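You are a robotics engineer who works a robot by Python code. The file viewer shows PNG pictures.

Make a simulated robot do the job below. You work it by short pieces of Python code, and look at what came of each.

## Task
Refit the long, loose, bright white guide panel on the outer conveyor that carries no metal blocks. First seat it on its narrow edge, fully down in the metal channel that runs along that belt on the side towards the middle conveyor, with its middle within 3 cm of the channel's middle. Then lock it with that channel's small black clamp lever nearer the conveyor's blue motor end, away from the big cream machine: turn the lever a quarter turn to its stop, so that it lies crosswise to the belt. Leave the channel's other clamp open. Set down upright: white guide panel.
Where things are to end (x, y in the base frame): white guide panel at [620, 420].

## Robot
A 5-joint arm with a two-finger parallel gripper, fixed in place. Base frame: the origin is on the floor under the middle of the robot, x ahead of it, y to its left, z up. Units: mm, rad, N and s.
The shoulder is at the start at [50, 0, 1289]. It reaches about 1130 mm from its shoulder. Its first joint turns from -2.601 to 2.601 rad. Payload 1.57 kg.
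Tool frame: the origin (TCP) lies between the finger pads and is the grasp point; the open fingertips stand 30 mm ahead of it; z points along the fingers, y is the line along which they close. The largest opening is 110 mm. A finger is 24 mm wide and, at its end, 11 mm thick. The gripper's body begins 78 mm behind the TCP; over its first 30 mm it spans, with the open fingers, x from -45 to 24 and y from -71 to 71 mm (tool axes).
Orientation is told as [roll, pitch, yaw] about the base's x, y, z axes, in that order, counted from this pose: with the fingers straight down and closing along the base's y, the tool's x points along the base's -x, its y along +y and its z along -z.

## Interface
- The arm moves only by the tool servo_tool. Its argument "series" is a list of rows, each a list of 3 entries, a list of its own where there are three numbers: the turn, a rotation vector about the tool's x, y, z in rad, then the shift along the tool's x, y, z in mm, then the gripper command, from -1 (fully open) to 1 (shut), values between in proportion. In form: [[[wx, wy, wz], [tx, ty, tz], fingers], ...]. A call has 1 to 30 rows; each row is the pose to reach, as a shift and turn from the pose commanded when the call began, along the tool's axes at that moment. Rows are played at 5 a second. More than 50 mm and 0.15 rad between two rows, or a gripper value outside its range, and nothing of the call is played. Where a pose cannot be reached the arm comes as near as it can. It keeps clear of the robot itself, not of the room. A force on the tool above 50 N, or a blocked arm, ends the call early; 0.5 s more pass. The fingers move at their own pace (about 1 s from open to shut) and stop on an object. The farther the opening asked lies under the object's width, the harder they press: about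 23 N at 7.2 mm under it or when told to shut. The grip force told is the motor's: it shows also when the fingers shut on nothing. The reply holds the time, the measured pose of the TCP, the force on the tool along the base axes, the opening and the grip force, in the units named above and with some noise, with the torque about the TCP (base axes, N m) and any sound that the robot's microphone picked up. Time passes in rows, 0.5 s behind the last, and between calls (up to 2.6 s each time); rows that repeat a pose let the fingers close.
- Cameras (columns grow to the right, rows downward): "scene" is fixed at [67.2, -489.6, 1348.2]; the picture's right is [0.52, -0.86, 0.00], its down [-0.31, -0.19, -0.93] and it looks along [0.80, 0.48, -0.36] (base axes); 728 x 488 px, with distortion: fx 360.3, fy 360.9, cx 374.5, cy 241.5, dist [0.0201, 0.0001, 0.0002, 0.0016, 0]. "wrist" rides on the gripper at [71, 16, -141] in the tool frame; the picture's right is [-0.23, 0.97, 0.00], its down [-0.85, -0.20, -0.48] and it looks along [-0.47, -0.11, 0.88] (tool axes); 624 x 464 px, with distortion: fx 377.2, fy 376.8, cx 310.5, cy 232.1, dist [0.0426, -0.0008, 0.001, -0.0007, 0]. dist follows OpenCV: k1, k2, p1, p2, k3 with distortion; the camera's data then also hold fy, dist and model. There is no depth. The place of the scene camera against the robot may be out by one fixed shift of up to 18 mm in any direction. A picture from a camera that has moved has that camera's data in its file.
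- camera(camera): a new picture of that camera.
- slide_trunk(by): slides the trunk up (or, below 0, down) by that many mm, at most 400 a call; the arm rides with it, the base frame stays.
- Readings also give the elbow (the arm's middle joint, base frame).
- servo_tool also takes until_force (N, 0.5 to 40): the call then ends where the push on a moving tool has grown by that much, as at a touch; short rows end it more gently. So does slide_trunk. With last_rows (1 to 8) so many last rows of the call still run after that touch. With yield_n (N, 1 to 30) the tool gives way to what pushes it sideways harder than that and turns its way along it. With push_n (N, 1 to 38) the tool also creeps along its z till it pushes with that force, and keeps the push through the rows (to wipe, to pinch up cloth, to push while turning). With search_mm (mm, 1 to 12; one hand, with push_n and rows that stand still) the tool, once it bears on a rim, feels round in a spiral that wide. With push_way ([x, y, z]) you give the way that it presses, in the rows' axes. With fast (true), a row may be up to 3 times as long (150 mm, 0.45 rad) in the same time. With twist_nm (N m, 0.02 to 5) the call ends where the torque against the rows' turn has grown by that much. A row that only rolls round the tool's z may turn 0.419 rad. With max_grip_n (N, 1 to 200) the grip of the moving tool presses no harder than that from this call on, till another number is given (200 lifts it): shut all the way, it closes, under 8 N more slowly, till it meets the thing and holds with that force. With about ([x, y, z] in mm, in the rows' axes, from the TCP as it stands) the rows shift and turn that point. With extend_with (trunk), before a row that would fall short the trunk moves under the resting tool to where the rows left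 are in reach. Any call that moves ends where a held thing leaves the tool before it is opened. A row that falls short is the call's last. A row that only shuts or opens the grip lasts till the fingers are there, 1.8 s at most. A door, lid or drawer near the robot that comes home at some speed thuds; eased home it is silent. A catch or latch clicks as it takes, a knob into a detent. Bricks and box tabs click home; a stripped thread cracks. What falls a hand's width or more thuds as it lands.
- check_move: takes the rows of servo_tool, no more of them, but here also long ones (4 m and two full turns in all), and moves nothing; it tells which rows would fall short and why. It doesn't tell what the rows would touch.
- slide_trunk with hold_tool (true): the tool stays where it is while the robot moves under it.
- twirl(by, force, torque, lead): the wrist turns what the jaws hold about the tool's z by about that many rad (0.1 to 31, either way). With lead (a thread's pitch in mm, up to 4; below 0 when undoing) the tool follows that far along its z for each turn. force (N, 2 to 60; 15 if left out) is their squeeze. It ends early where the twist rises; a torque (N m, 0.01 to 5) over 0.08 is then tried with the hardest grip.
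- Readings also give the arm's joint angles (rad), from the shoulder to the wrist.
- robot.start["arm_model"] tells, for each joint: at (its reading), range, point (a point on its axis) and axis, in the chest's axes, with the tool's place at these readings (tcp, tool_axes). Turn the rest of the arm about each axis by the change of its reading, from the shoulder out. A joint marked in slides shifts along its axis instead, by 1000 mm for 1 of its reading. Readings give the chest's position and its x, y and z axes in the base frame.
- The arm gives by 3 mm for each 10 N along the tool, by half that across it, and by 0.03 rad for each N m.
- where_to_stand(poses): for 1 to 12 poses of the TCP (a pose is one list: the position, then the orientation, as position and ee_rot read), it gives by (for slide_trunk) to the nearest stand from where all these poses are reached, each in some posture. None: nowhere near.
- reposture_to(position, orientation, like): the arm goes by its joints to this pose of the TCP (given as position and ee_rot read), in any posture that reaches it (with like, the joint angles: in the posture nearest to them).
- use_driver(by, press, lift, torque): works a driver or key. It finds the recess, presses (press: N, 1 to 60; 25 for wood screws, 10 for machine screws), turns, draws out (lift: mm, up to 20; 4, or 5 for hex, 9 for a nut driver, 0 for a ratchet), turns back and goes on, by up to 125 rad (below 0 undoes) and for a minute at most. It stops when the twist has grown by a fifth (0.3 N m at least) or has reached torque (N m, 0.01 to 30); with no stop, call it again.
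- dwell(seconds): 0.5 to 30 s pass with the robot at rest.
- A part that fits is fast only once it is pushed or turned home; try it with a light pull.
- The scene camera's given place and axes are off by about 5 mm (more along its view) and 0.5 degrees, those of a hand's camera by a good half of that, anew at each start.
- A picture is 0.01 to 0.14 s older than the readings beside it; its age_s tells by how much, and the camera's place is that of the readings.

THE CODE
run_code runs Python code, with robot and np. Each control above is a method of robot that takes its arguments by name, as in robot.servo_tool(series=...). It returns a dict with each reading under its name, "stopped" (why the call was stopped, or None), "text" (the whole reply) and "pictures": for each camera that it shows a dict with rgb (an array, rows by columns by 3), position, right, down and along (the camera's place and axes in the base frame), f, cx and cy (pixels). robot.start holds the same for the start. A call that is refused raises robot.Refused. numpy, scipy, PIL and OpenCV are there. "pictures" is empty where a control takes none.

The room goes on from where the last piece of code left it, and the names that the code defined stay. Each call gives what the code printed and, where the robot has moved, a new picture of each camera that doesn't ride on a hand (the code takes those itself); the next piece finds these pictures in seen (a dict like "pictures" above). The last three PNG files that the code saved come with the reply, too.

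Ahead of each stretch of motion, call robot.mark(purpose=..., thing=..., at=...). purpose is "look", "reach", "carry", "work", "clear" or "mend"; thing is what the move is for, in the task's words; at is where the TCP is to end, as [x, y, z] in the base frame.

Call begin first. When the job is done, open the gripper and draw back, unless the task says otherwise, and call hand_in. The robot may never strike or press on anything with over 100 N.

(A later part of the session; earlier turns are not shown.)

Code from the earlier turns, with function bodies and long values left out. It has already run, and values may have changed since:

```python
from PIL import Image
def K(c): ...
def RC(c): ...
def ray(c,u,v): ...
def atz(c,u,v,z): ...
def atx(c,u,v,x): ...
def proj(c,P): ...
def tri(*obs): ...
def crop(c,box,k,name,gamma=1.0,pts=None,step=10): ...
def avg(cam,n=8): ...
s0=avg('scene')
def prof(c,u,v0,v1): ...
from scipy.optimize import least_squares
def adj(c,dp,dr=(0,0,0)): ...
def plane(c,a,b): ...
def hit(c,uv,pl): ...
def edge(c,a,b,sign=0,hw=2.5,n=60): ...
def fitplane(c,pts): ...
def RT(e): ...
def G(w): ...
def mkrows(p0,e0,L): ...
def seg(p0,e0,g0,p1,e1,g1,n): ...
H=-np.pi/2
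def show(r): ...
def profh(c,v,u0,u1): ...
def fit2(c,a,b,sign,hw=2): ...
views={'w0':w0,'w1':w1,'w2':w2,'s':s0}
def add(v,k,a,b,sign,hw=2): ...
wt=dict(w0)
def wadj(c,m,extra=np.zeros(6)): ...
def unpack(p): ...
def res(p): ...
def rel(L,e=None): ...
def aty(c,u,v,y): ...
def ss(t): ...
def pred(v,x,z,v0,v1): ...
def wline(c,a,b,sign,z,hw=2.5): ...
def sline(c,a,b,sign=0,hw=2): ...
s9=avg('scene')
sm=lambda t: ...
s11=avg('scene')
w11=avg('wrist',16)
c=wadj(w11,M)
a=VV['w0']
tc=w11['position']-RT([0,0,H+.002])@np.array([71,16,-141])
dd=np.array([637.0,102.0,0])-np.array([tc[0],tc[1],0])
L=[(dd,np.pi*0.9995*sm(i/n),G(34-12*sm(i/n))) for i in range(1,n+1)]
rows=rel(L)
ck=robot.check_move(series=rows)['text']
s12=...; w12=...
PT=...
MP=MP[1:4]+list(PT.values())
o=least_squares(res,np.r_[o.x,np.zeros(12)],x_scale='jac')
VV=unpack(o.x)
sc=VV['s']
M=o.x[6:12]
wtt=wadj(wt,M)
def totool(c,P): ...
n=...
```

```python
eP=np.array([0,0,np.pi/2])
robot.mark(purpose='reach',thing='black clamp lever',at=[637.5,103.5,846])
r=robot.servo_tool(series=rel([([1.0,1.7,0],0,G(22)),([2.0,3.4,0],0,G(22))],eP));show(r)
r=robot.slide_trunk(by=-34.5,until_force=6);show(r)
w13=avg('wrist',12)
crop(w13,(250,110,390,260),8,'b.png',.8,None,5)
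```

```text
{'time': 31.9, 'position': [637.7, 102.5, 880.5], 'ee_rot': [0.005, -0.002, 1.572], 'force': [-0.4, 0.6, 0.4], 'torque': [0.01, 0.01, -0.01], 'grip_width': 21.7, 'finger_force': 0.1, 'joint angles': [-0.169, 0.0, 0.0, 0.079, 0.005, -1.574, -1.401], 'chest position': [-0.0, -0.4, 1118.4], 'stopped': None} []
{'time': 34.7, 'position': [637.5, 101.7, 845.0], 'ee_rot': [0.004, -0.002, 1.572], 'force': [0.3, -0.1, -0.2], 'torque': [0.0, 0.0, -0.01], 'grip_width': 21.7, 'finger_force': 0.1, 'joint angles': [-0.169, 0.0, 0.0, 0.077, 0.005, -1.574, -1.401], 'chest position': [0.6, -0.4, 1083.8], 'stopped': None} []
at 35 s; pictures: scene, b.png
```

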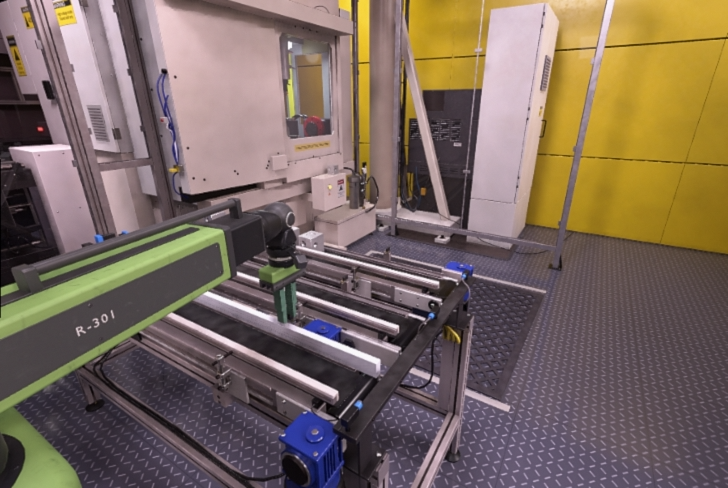

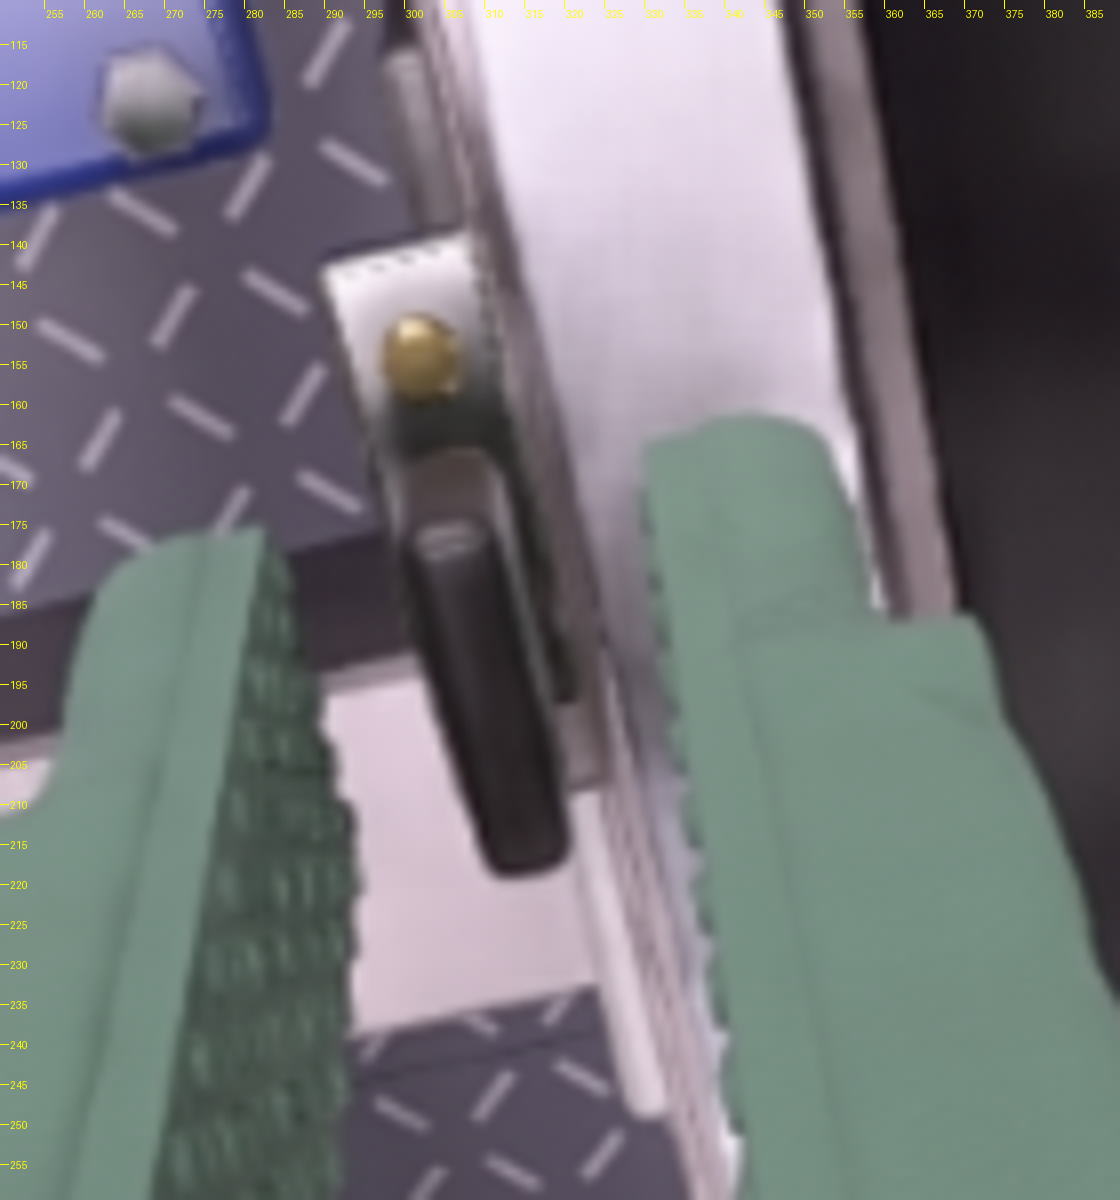

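```python
ob={'brass':(302,154.3),'tipn':(308.7,138.3),'tipf':(289.4,142.8),'postn':(325,207.7),'fin+':(315.5,219),'fin-':(305,174.5)}
PTool={k:totool(VV['w12'],tri(*[(VV[v],*a) for v,a in m])[0]) for k,m in PT.items()}
q=least_squares(lambda t:np.r_[np.concatenate([proj(wtt,PTool[k]+t)[0]-ob[k] for k in ob]),(t[2]+34.7)/1.0],[3,2,-34]);print(q.x,q.fun.round(1))
for k in ob: print(k,(PTool[k]+q.x).round(1))
print('pivot',np.array([-3.9,-2.3])+q.x[:2])
```

```text
[  3.11729374   1.97331391 -34.64948282] [-0.1 -0.4 -0.  -0.1 -0.2  0.1  0.5 -0.1  0.1 -0.3 -0.2  0.7  0.1]
brass [19.6 -0.3 30.5]
tipn [25.6  4.4 32.4]
tipf [25.7 -4.9 31.8]
postn [-13.3   4.4  37.1]
fin+ [-9.5 -0.3 18.9]
fin- [13.  -0.3 19.2]
pivot [-0.78270626 -0.32668609]
at 35 s; pictures: none, as the robot has not moved
```

```python
r=robot.servo_tool(series=[[[0,0,0],[-.6,-.3,0],1]]*4);show(r)
w14=avg('wrist',4)
if 2<r['grip_width']<8 and r['finger_force']>15 and np.linalg.norm(r['force'])<15:
    robot.mark(purpose='work',thing='black clamp lever',at=[637.5,103,845])
    st=np.array([.04,.09,.13,.14,.14,.14,.14,.14,.14,.13,.11,.09,.07,.05,.035,.025]);print(st.sum())
    r=robot.servo_tool(series=rel([([0,0,0],-a,1) for a in np.cumsum(st)],eP),twist_nm=0.35);show(r)
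w15=avg('wrist');s15=avg('scene')
crop(w14,(230,90,400,280),6,'a.png',.8);crop(w15,(170,60,450,290),5,'b.png',.8);crop(s15,(200,220,400,400),6,'c.png',.8)
```

```text
{'time': 36.1, 'position': [638.0, 102.9, 846.3], 'ee_rot': [0.004, -0.002, 1.572], 'force': [-3.7, -0.7, -0.3], 'torque': [-0.07, -0.05, -0.01], 'grip_width': 6.0, 'finger_force': 22.8, 'joint angles': [-0.171, 0.0, 0.0, 0.077, 0.005, -1.574, -1.4], 'chest position': [0.5, -1.2, 1084.9], 'stopped': None} ['mean force: [-3.39, -0.75, -1.6]']
1.6099999999999999
{'time': 38.0, 'position': [639.2, 102.3, 845.5], 'ee_rot': [0.001, -0.003, 0.994], 'force': [-1.0, -0.4, -0.7], 'torque': [0.02, -0.05, -0.2], 'grip_width': 6.0, 'finger_force': 22.9, 'joint angles': [-0.171, 0.0, 0.0, 0.077, 0.003, -1.569, -0.826], 'chest position': [0.6, -1.2, 1084.9], 'stopped': 'stopped in row 7: the torque grew by the amount asked; the commanded pose is now the measured one'} []
at 38 s; pictures: scene, a.png, b.png, c.png
```

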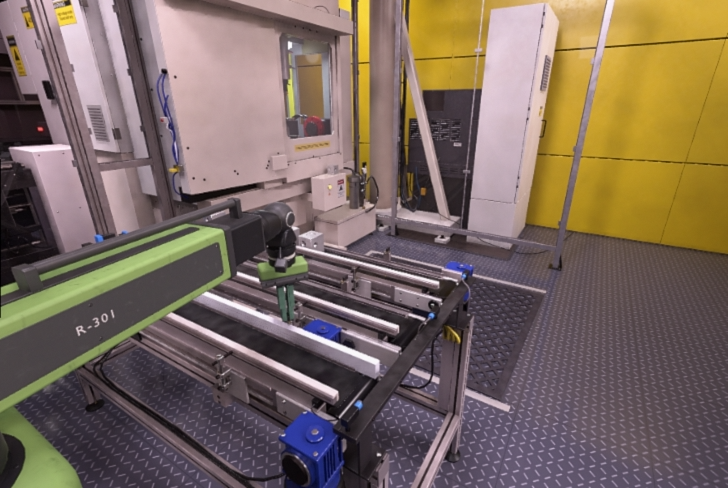

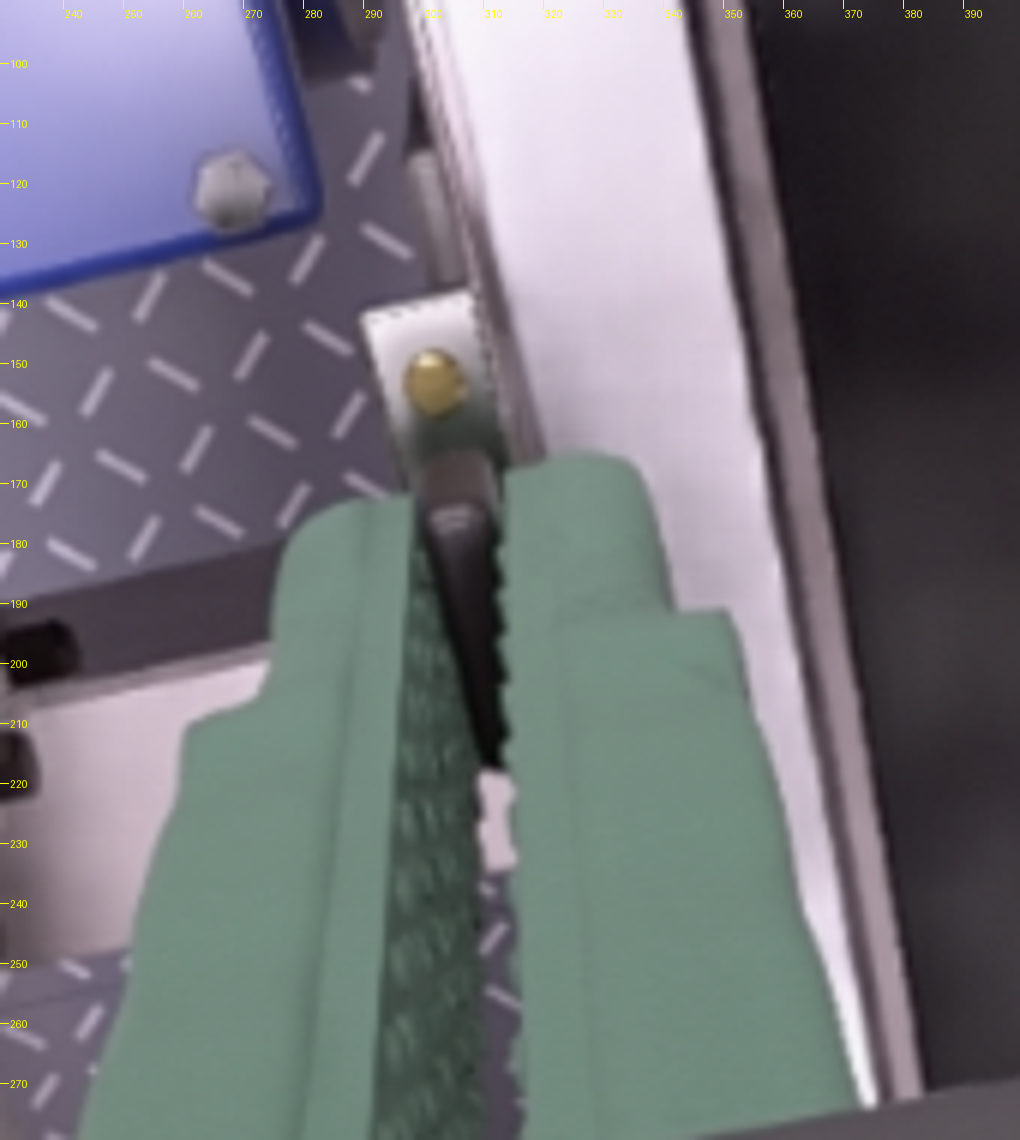

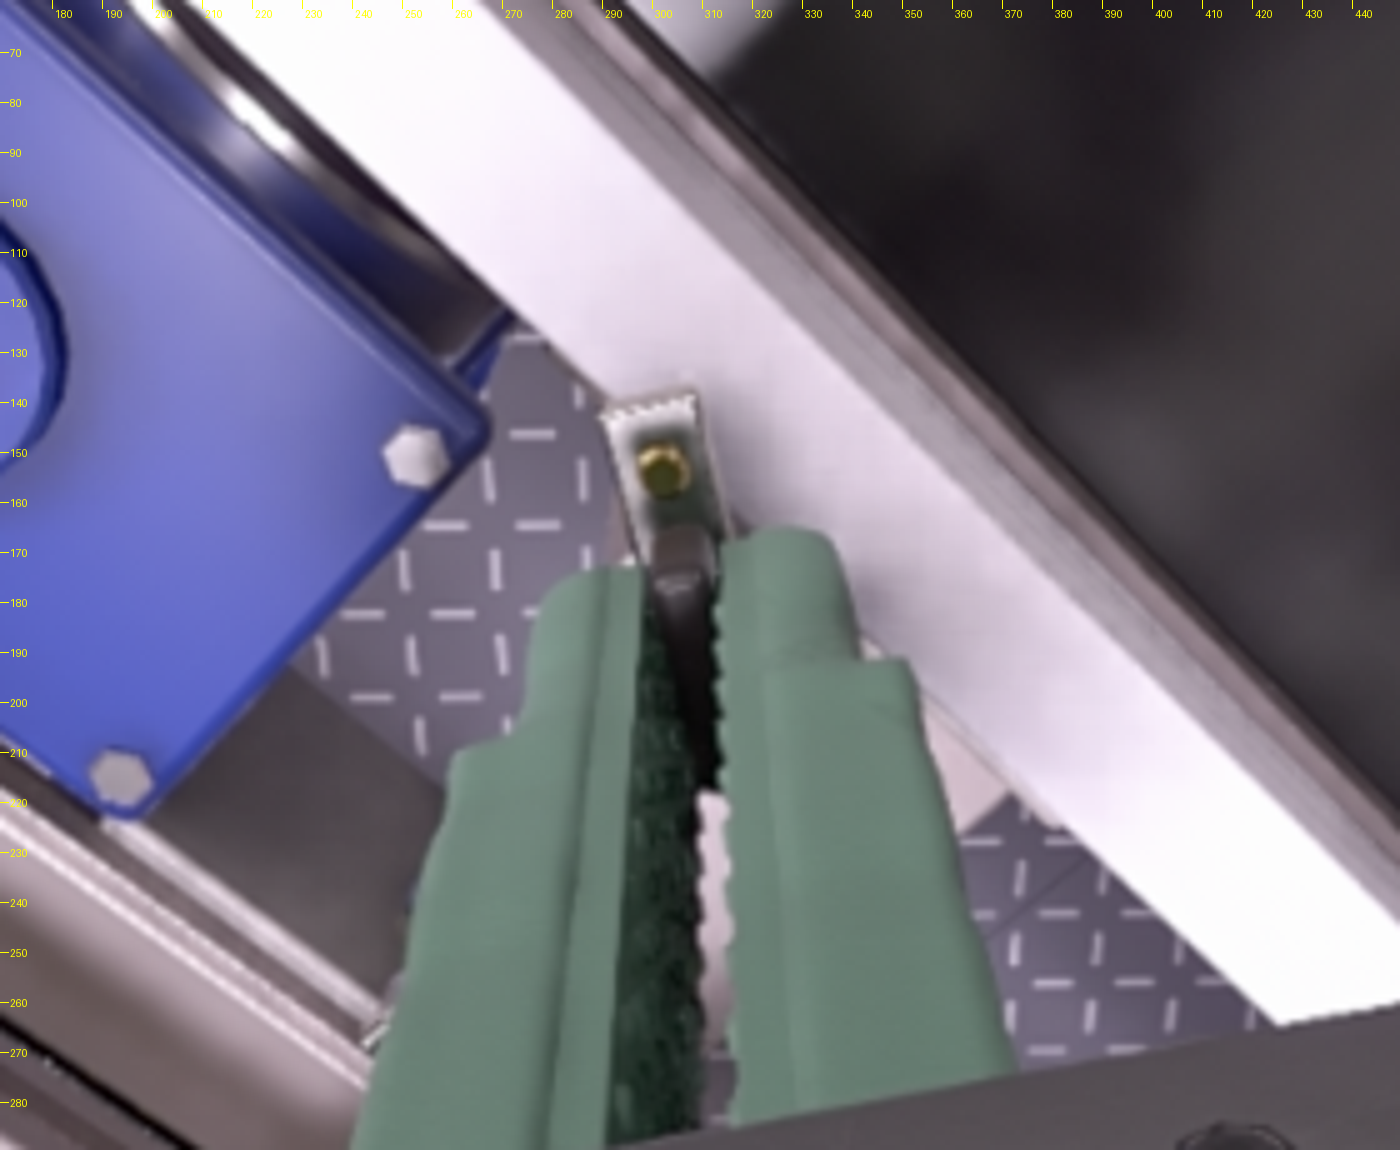

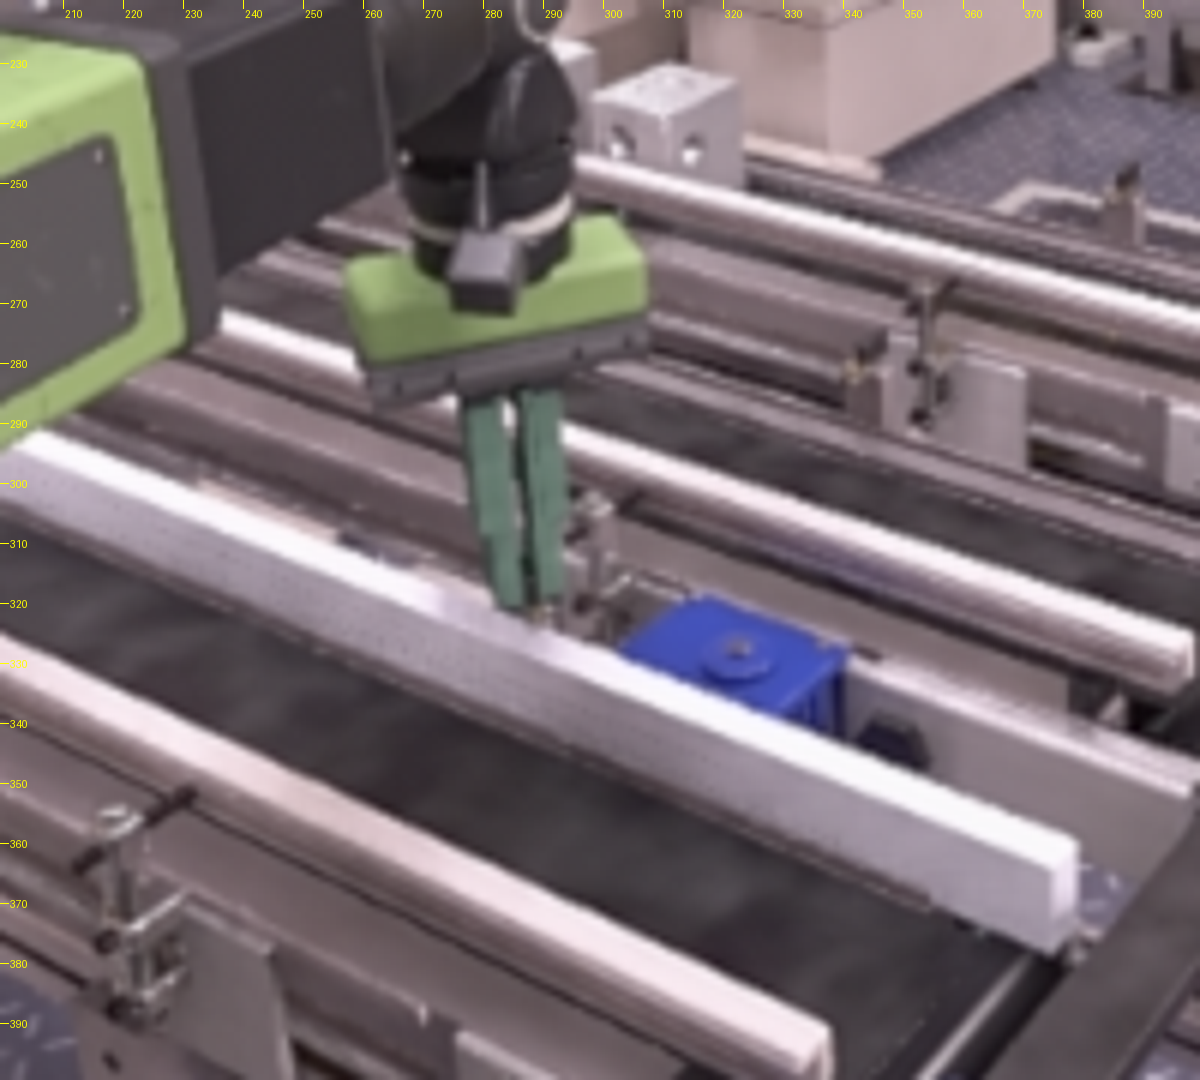

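```python
c=wadj(w15,M);c14=wadj(w14,M)
print('brass',atz(c,302.3,153.5,816.1).round(1),atz(c14,302,153.3,816.1).round(1))
print('bolt',atz(c,252.8,151,782).round(1),atz(c14,268.3,121.5,782).round(1))
print('far top',wline(c,(213,66),(268,117),0,808.3),wline(c,(380,223),(422,261),0,808.3))
print('near top',wline(c,(274,64),(445,238),0,808.3))
print('lip outer',wline(c,(303,66),(445,217),0,776))
print('14 near top',wline(c14,(344,93),(375,270),0,808.3),'far',wline(c14,(304.5,93),(319.5,162),0,808.3),'lip',wline(c14,(355,93),(383,268),0,776))
for nm,s in(('s9',s9),('s11',s11),('s12',s12),('s15',s15)):
    n,sd=sline(s,*proj(sc,[[612,370,808],[612,-170,808]]),-1,2.5)
    print(nm,[round(sc['position'][0]-(n[2]*(808.3-sc['position'][2])+n[1]*(y-sc['position'][1]))/n[0],2) for y in(-170,100,420,1000)],sd)
crop(w15,(260,100,350,190),12,'a.png',1,None,5)
A=np.hstack([s12['rgb'][340:390,340:395],s15['rgb'][340:390,340:395],s0['rgb'][340:390,340:395]]);crop(A,(0,0,165,50),11,'b.png',.8)
```

```text
brass [628.3  85.7 816.1] [638.6  84.  816.1]
bolt [654.7  71.9 782. ] [655.  73. 782.]
far top (array([628.96,  32.24, 808.3 ]), array([628.77,  63.66, 808.3 ]), 'dx/dy', np.float64(-0.0059), np.float64(0.04)) (array([628.31, 146.1 , 808.3 ]), array([628.19, 180.58, 808.3 ]), 'dx/dy', np.float64(-0.0037), np.float64(0.06))
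near top (array([610.87,  50.57, 808.3 ]), array([610.45, 177.46, 808.3 ]), 'dx/dy', np.float64(-0.0033), np.float64(0.08))
lip outer (array([604.98,  69.02, 776.  ]), array([605.7, 187.5, 776. ]), 'dx/dy', np.float64(0.006), np.float64(0.42))
14 near top (array([614.35,  63.45, 808.3 ]), array([614.31, 163.34, 808.3 ]), 'dx/dy', np.float64(-0.0004), np.float64(0.12)) far (array([631.68,  59.41, 808.3 ]), array([631.89,  92.52, 808.3 ]), 'dx/dy', np.float64(0.0065), np.float64(0.43)) lip (array([607.28,  70.28, 776.  ]), array([607.31, 186.32, 776.  ]), 'dx/dy', np.float64(0.0002), np.float64(0.17))
s9 [np.float64(613.06), np.float64(612.91), np.float64(612.74), np.float64(612.43)] 0.03
s11 [np.float64(612.75), np.float64(612.75), np.float64(612.74), np.float64(612.73)] 0.05
s12 [np.float64(612.76), np.float64(612.76), np.float64(612.75), np.float64(612.74)] 0.05
s15 [np.float64(610.39), np.float64(610.43), np.float64(610.48), np.float64(610.58)] 0.05
at 38 s; pictures: a.png, b.png
```

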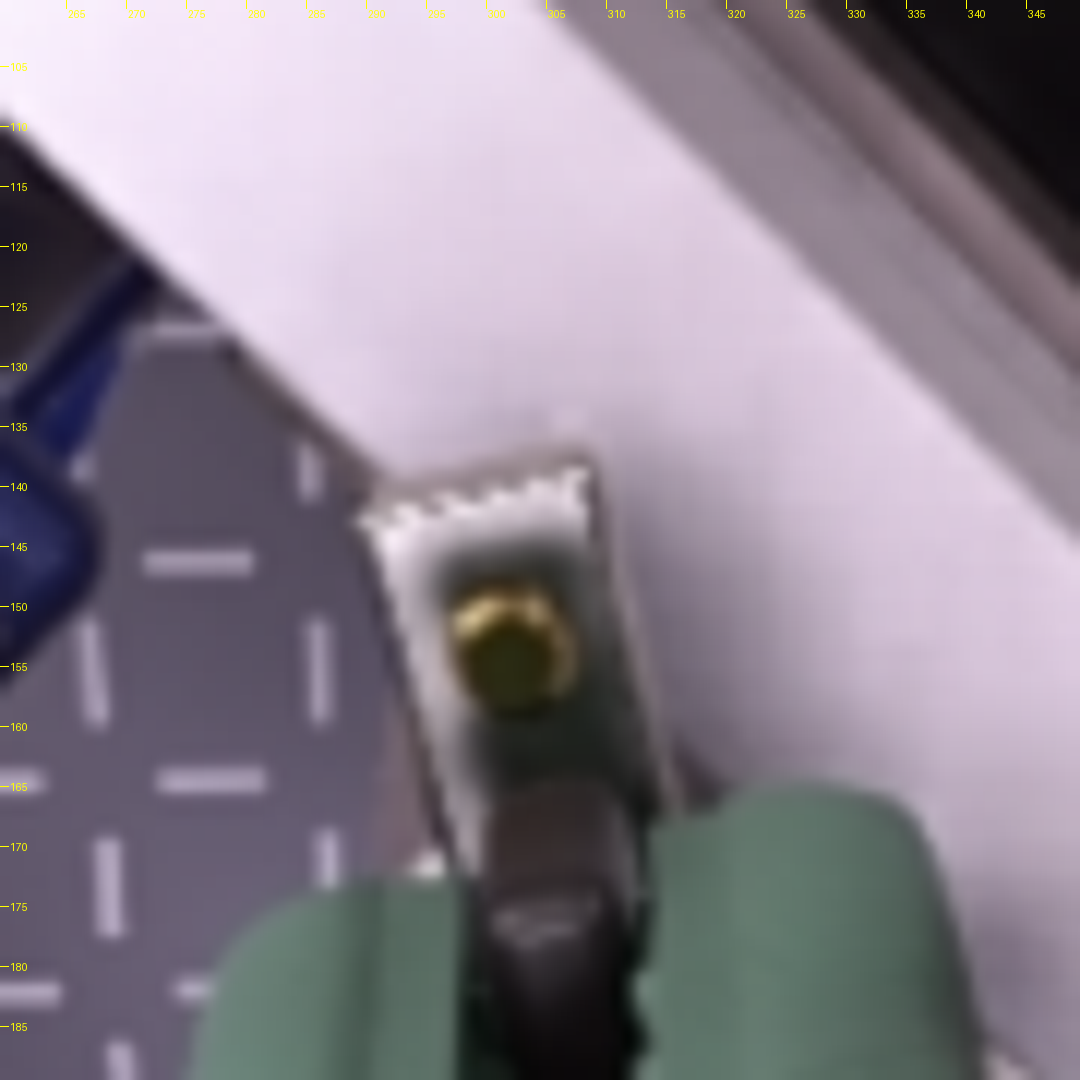

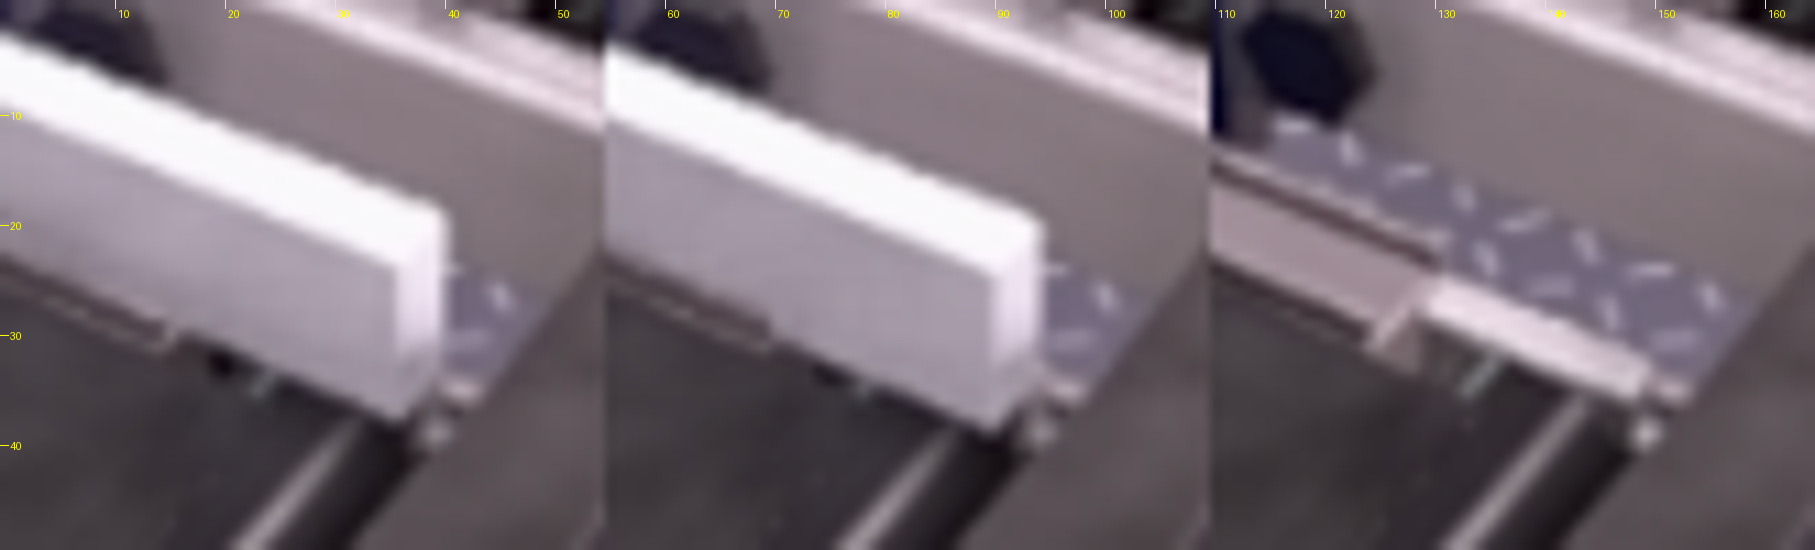

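```python
s15=avg('scene',16)
def xat(n,z,ys): return [float(round(sc['position'][0]-(n[2]*(z-sc['position'][2])+n[1]*(y-sc['position'][1]))/n[0],2)) for y in ys]
def chk(nm,s,x0):
    n,sd=sline(s,*proj(sc,[[x0,60,808.3],[x0,-165,808.3]]),-1,1.5);print(nm,'near top',xat(n,808.3,(-150,0)),sd)
    n,sd=sline(s,*proj(sc,[[x0+18,-80,808.3],[x0+18,-165,808.3]]),1,1.5);print(nm,'far top',xat(n,808.3,(-150,-100)),sd)
    n,sd=sline(s,*proj(sc,[[x0,-135,769],[x0,-165,769]]),-1,1.5);print(nm,'near bottom',xat(n,769,(-150,)),sd)
chk('s12',s12,612.7);chk('s15',s15,610)
```

```text
s12 near top [612.73, 612.85] 0.05
s12 far top [631.08, 631.53] 0.09
s12 near bottom [614.89] 0.05
s15 near top [610.37, 610.41] 0.06
s15 far top [628.14, 628.6] 0.08
s15 near bottom [611.44] 0.06
at 38 s; pictures: none, as the robot has not moved
```

```python
robot.mark(purpose='work',thing='black clamp lever',at=[638,103,845])
st=np.array([.03,.06,.09,.1,.1,.1,.1,.1,.1,.09,.07,.045,.03,.02]);print(st.sum())
r=robot.servo_tool(series=[[[0,0,float(a)],[0,0,0],1] for a in np.cumsum(st)],twist_nm=0.8);show(r)
w16=avg('wrist');s16=avg('scene')
crop(w16,(170,60,450,290),5,'b.png',.8);crop(s16,(200,220,400,400),6,'c.png',.8);chk('s16',s16,610)
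```

```text
1.035
{'time': 41.2, 'position': [639.7, 100.2, 846.4], 'ee_rot': [0.001, -0.003, -0.002], 'force': [3.9, -6.8, -0.2], 'torque': [-0.16, -0.05, 0.52], 'grip_width': 6.0, 'finger_force': 22.9, 'joint angles': [-0.169, 0.0, 0.0, 0.077, -0.002, -1.567, 0.173], 'chest position': [0.6, -1.7, 1084.9], 'stopped': None} []
s16 near top [609.02, 609.09] 0.04
s16 far top [627.14, 627.69] 0.06
s16 near bottom [611.03] 0.03
at 41 s; pictures: scene, b.png, c.png
```

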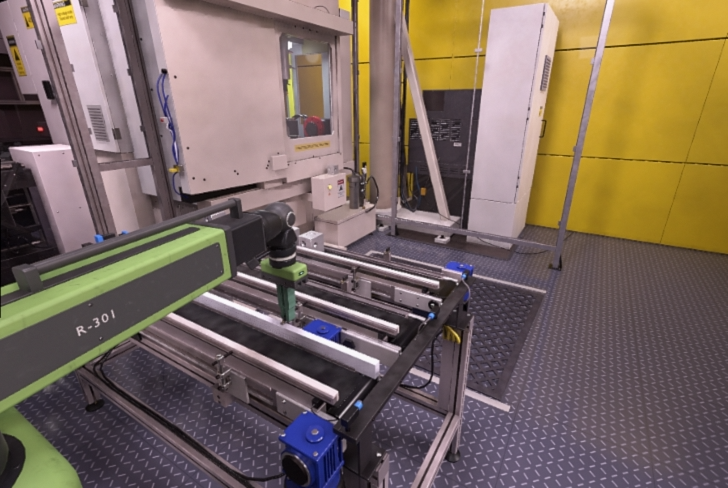

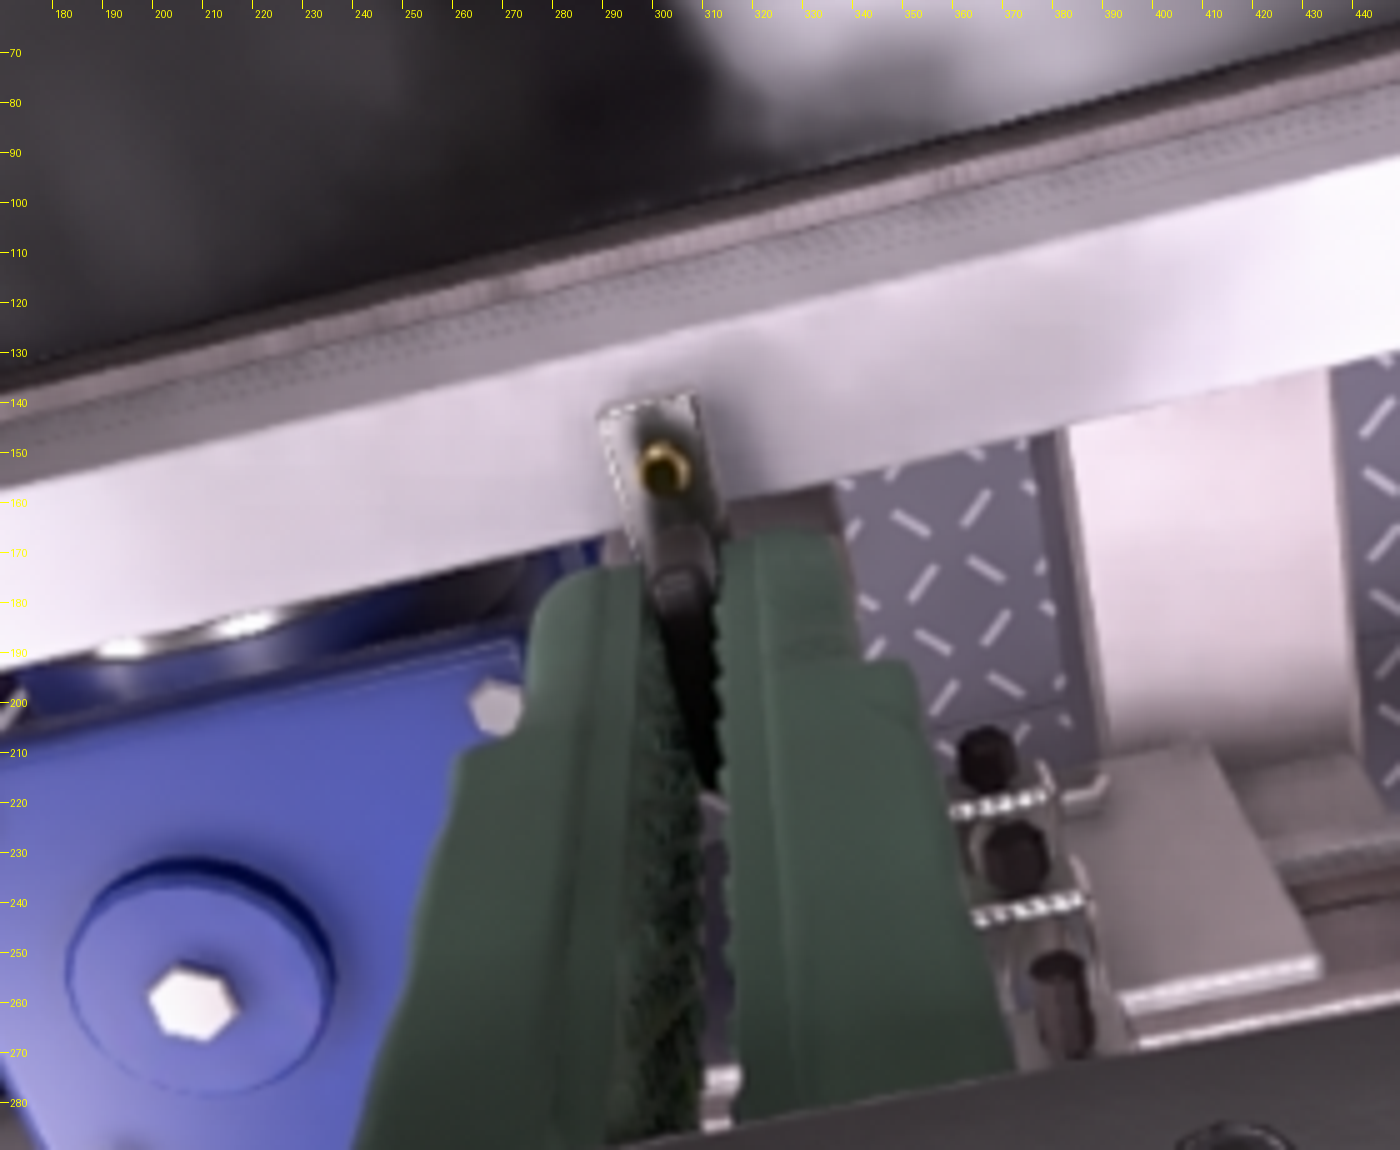

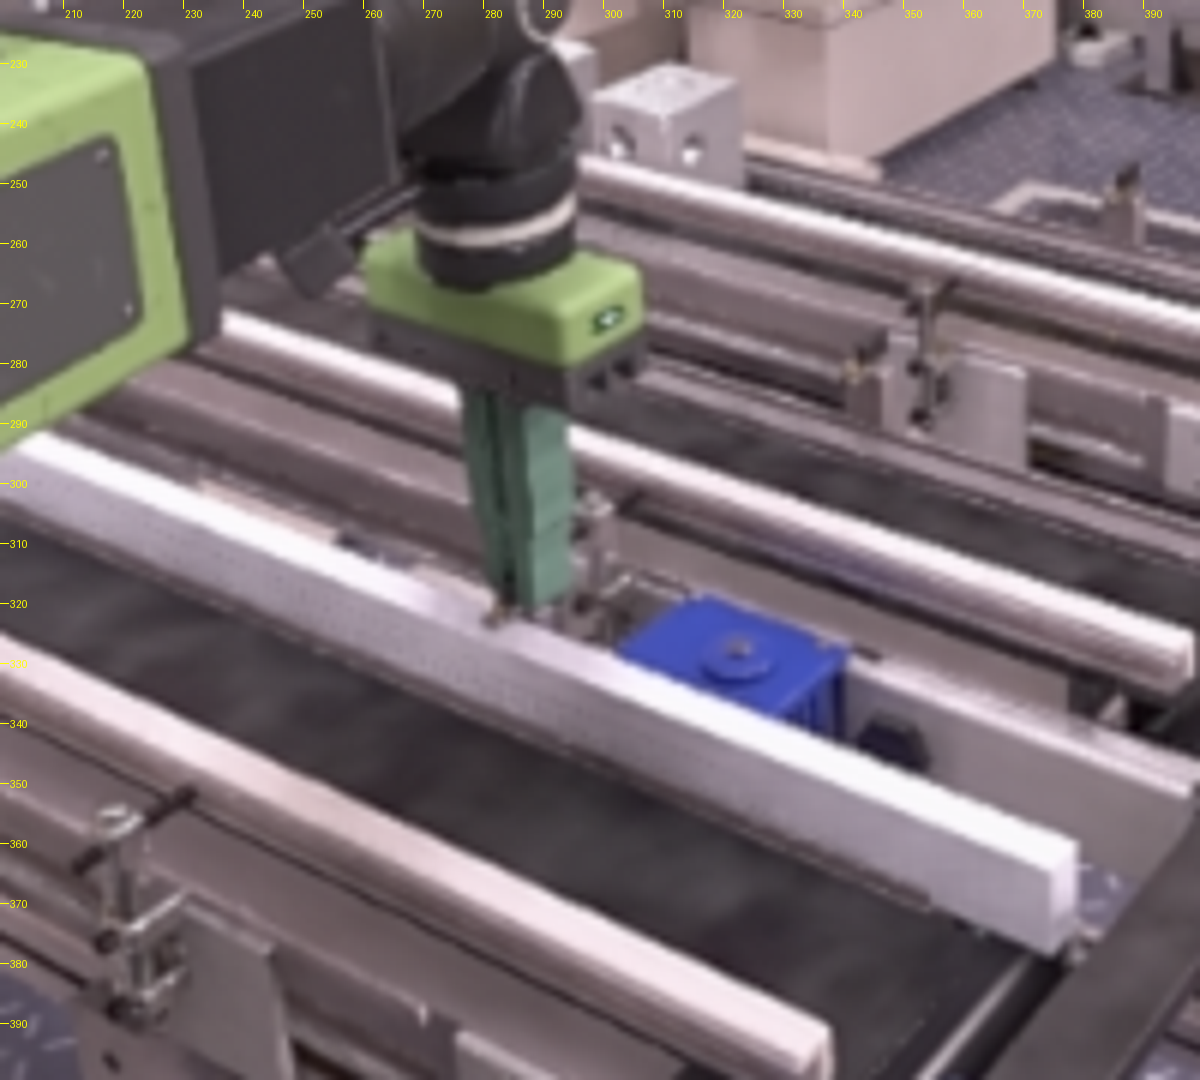

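```python
robot.mark(purpose='clear',thing='black clamp lever',at=[639,102,1005])
r=robot.servo_tool(series=[[[0,0,0],[0,0,0],G(44)]]);show(r)
r=robot.slide_trunk(by=160);show(r)
w17=avg('wrist',12);s17=avg('scene',12)
crop(w17,(0,0,624,464),2,'a.png',.9,None,50);crop(w17,(270,90,350,160),14,'b.png',.9,None,5);crop(s17,(60,210,400,400),5,'c.png',.8);chk('s17',s17,610)
```

```text
{'time': 42.4, 'position': [639.5, 100.4, 846.6], 'ee_rot': [0.001, -0.005, -0.001], 'force': [-1.2, -0.6, -0.3], 'torque': [0.01, 0.0, 0.01], 'grip_width': 43.9, 'finger_force': 0.1, 'joint angles': [-0.169, 0.0, 0.0, 0.077, 0.0, -1.567, 0.171], 'chest position': [0.3, -1.3, 1084.9], 'stopped': None} ['mean force: [-0.07, -0.41, -1.17]']
{'time': 44.7, 'position': [639.7, 99.9, 1006.6], 'ee_rot': [0.001, -0.003, -0.001], 'force': [-0.3, -0.5, 0.7], 'torque': [0.01, 0.02, -0.04], 'grip_width': 43.9, 'finger_force': 0.0, 'joint angles': [-0.169, 0.0, 0.0, 0.077, 0.0, -1.567, 0.171], 'chest position': [0.6, -0.3, 1244.1], 'stopped': None} []
s17 near top [609.03, 609.11] 0.05
s17 far top [627.13, 627.69] 0.06
s17 near bottom [611.08] 0.04
at 45 s; pictures: scene, a.png, b.png, c.png
```

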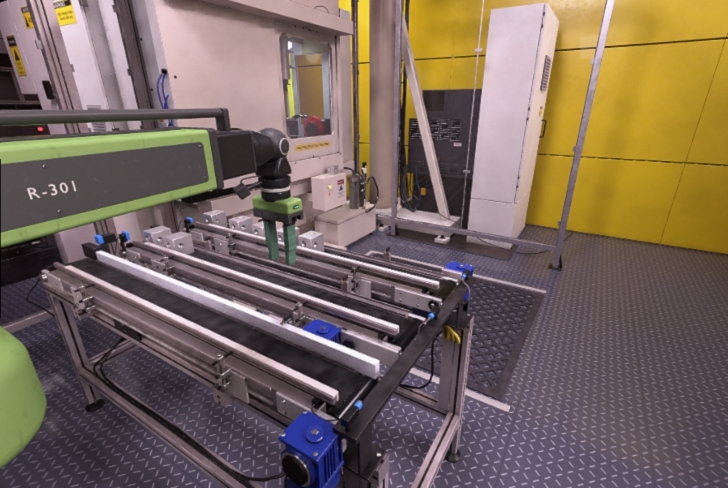

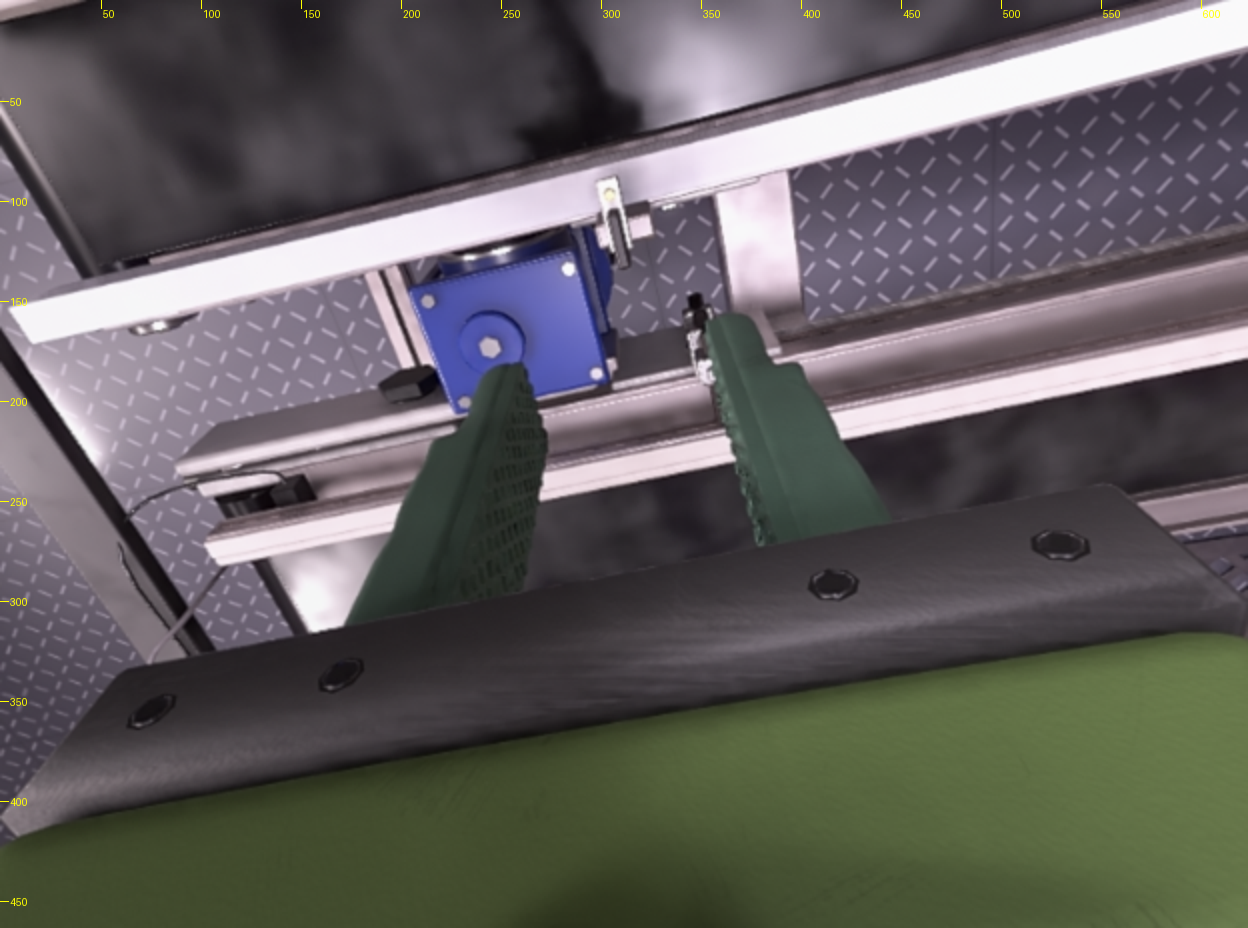

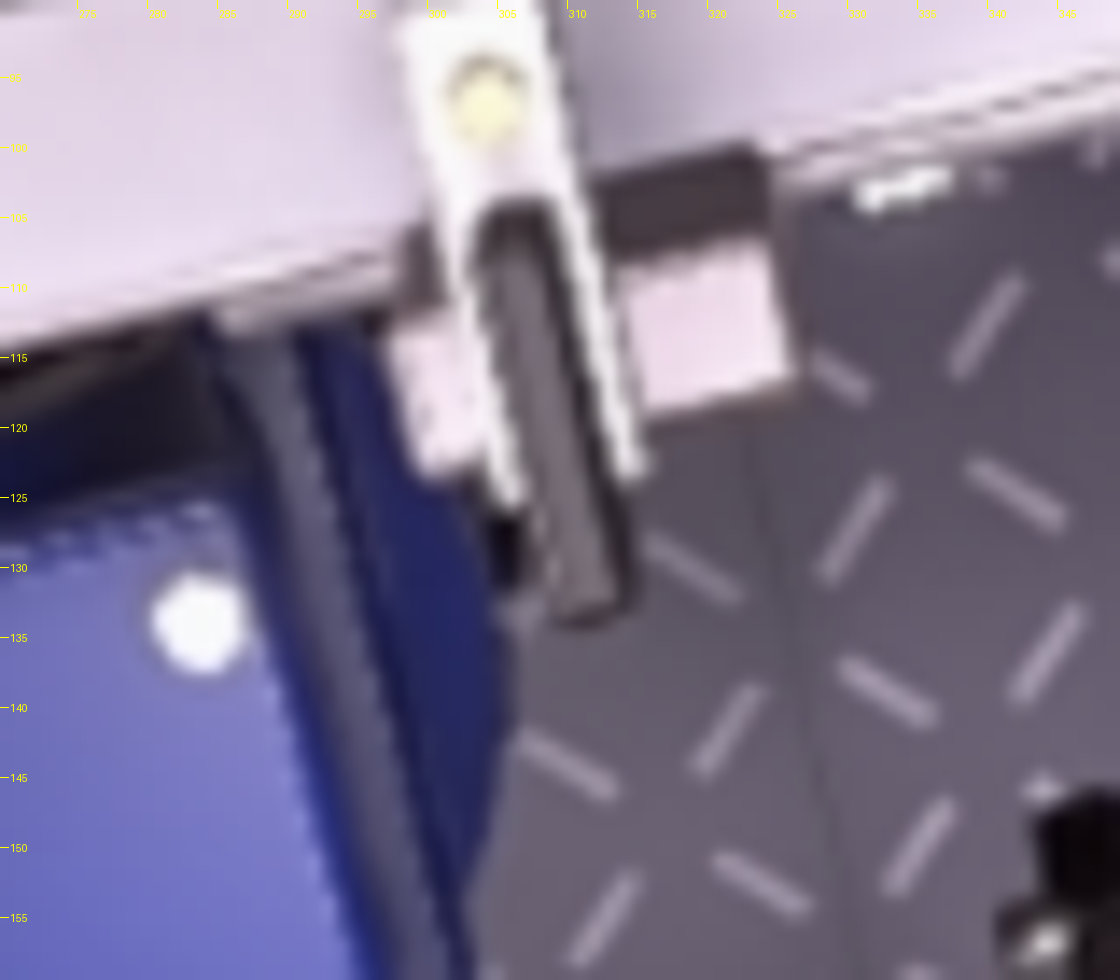

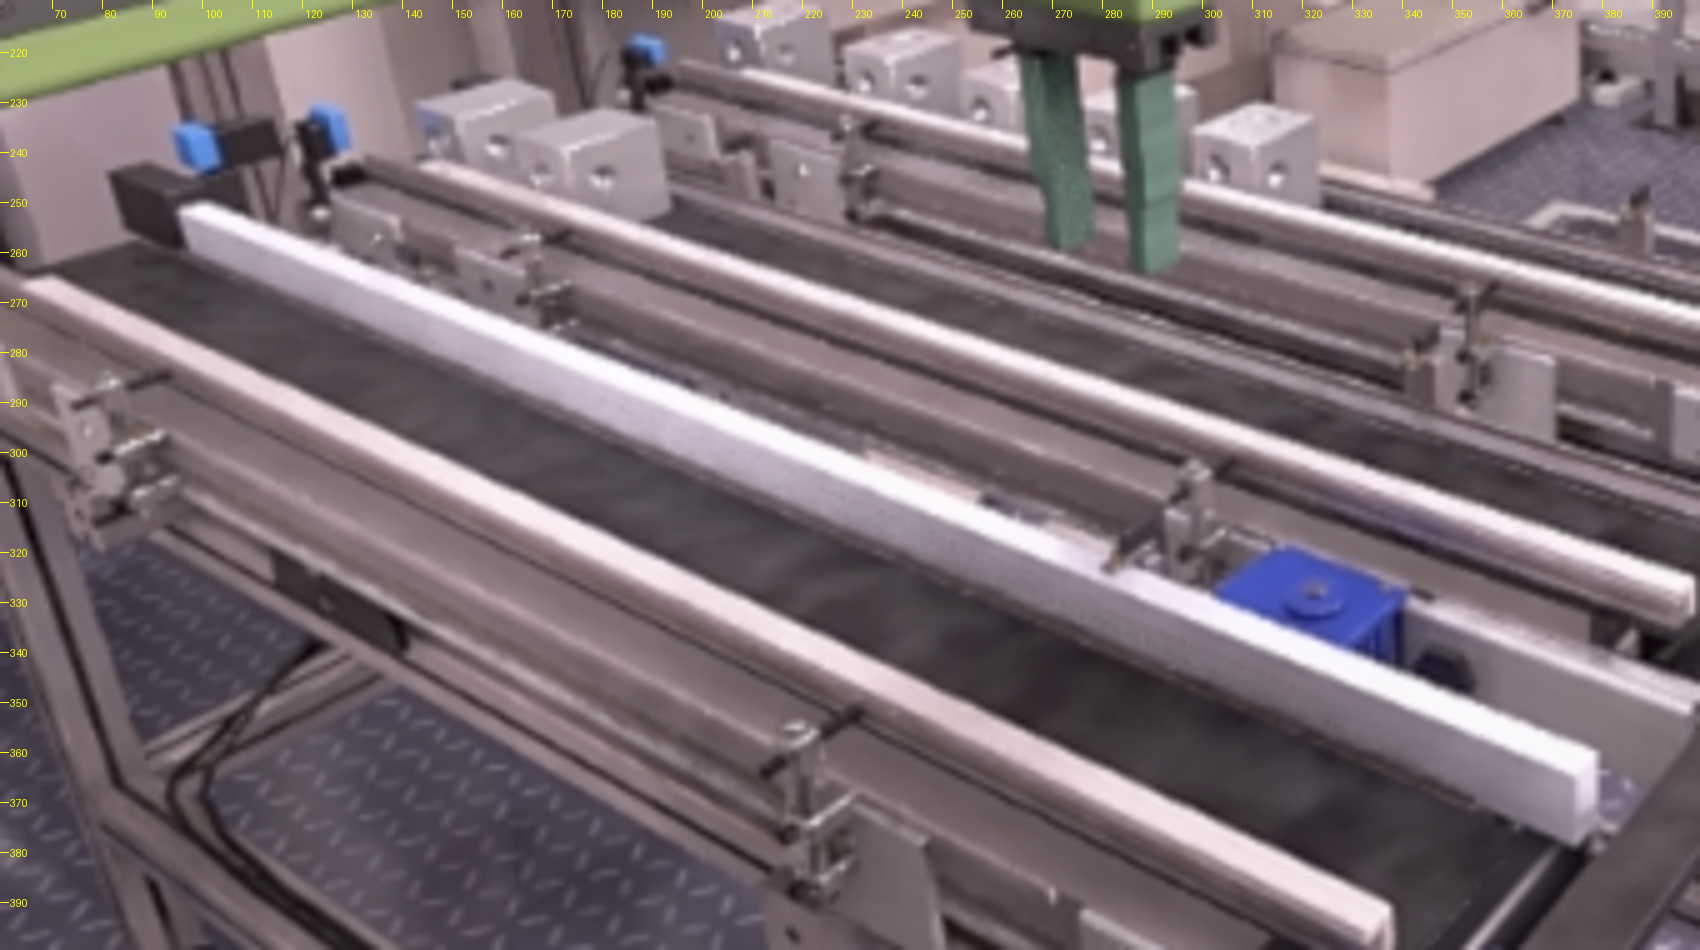

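```python
c=wadj(w17,M)
a_=atz(c,4,154,808.2);b_=atx(sc,95.3,251.3,609.3);n_=atx(sc,374.7,364.5,609.3);print(a_.round(1),n_.round(1),b_.round(1),'middle',(n_[1]+b_[1])/2)
A=atz(c,306.2,107.5,827.5);B=atz(c,311.5,133,827.5);print('lever angle',np.degrees(np.arctan2(B[1]-A[1],B[0]-A[0])))
n,sd=sline(s17,*proj(sc,[[609.3,980,808],[609.3,150,808]]),-1,1.2);print(xat(n,808.2,(150,420,1000)),sd)
print('posts',atx(sc,286,326,632.3).round(),atx(sc,141.3,270,632.3).round())
A=np.hstack([s0['rgb'][248:280,128:160],s17['rgb'][248:280,128:160]]);crop(A,(0,0,64,32),22,'b.png',.8)
D=np.abs(s17['rgb']*s0['rgb'][300:,400:].mean()/s17['rgb'][300:,400:].mean()-s0['rgb']).mean(2);Image.fromarray(np.clip(D*4,0,255).astype(np.uint8)).resize((1456,976)).save('a.png')
```

```text
[ 610.2 -174.6  808.2] [ 609.3 -175.4  808.9] [ 609.3 1015.6  810.7] middle 420.1089407111372
lever angle -1.2880521587485905
[609.2, 609.15, 609.06] 0.05
posts [632. 102. 794.] [632. 768. 786.]
at 45 s; pictures: b.png, a.png
```

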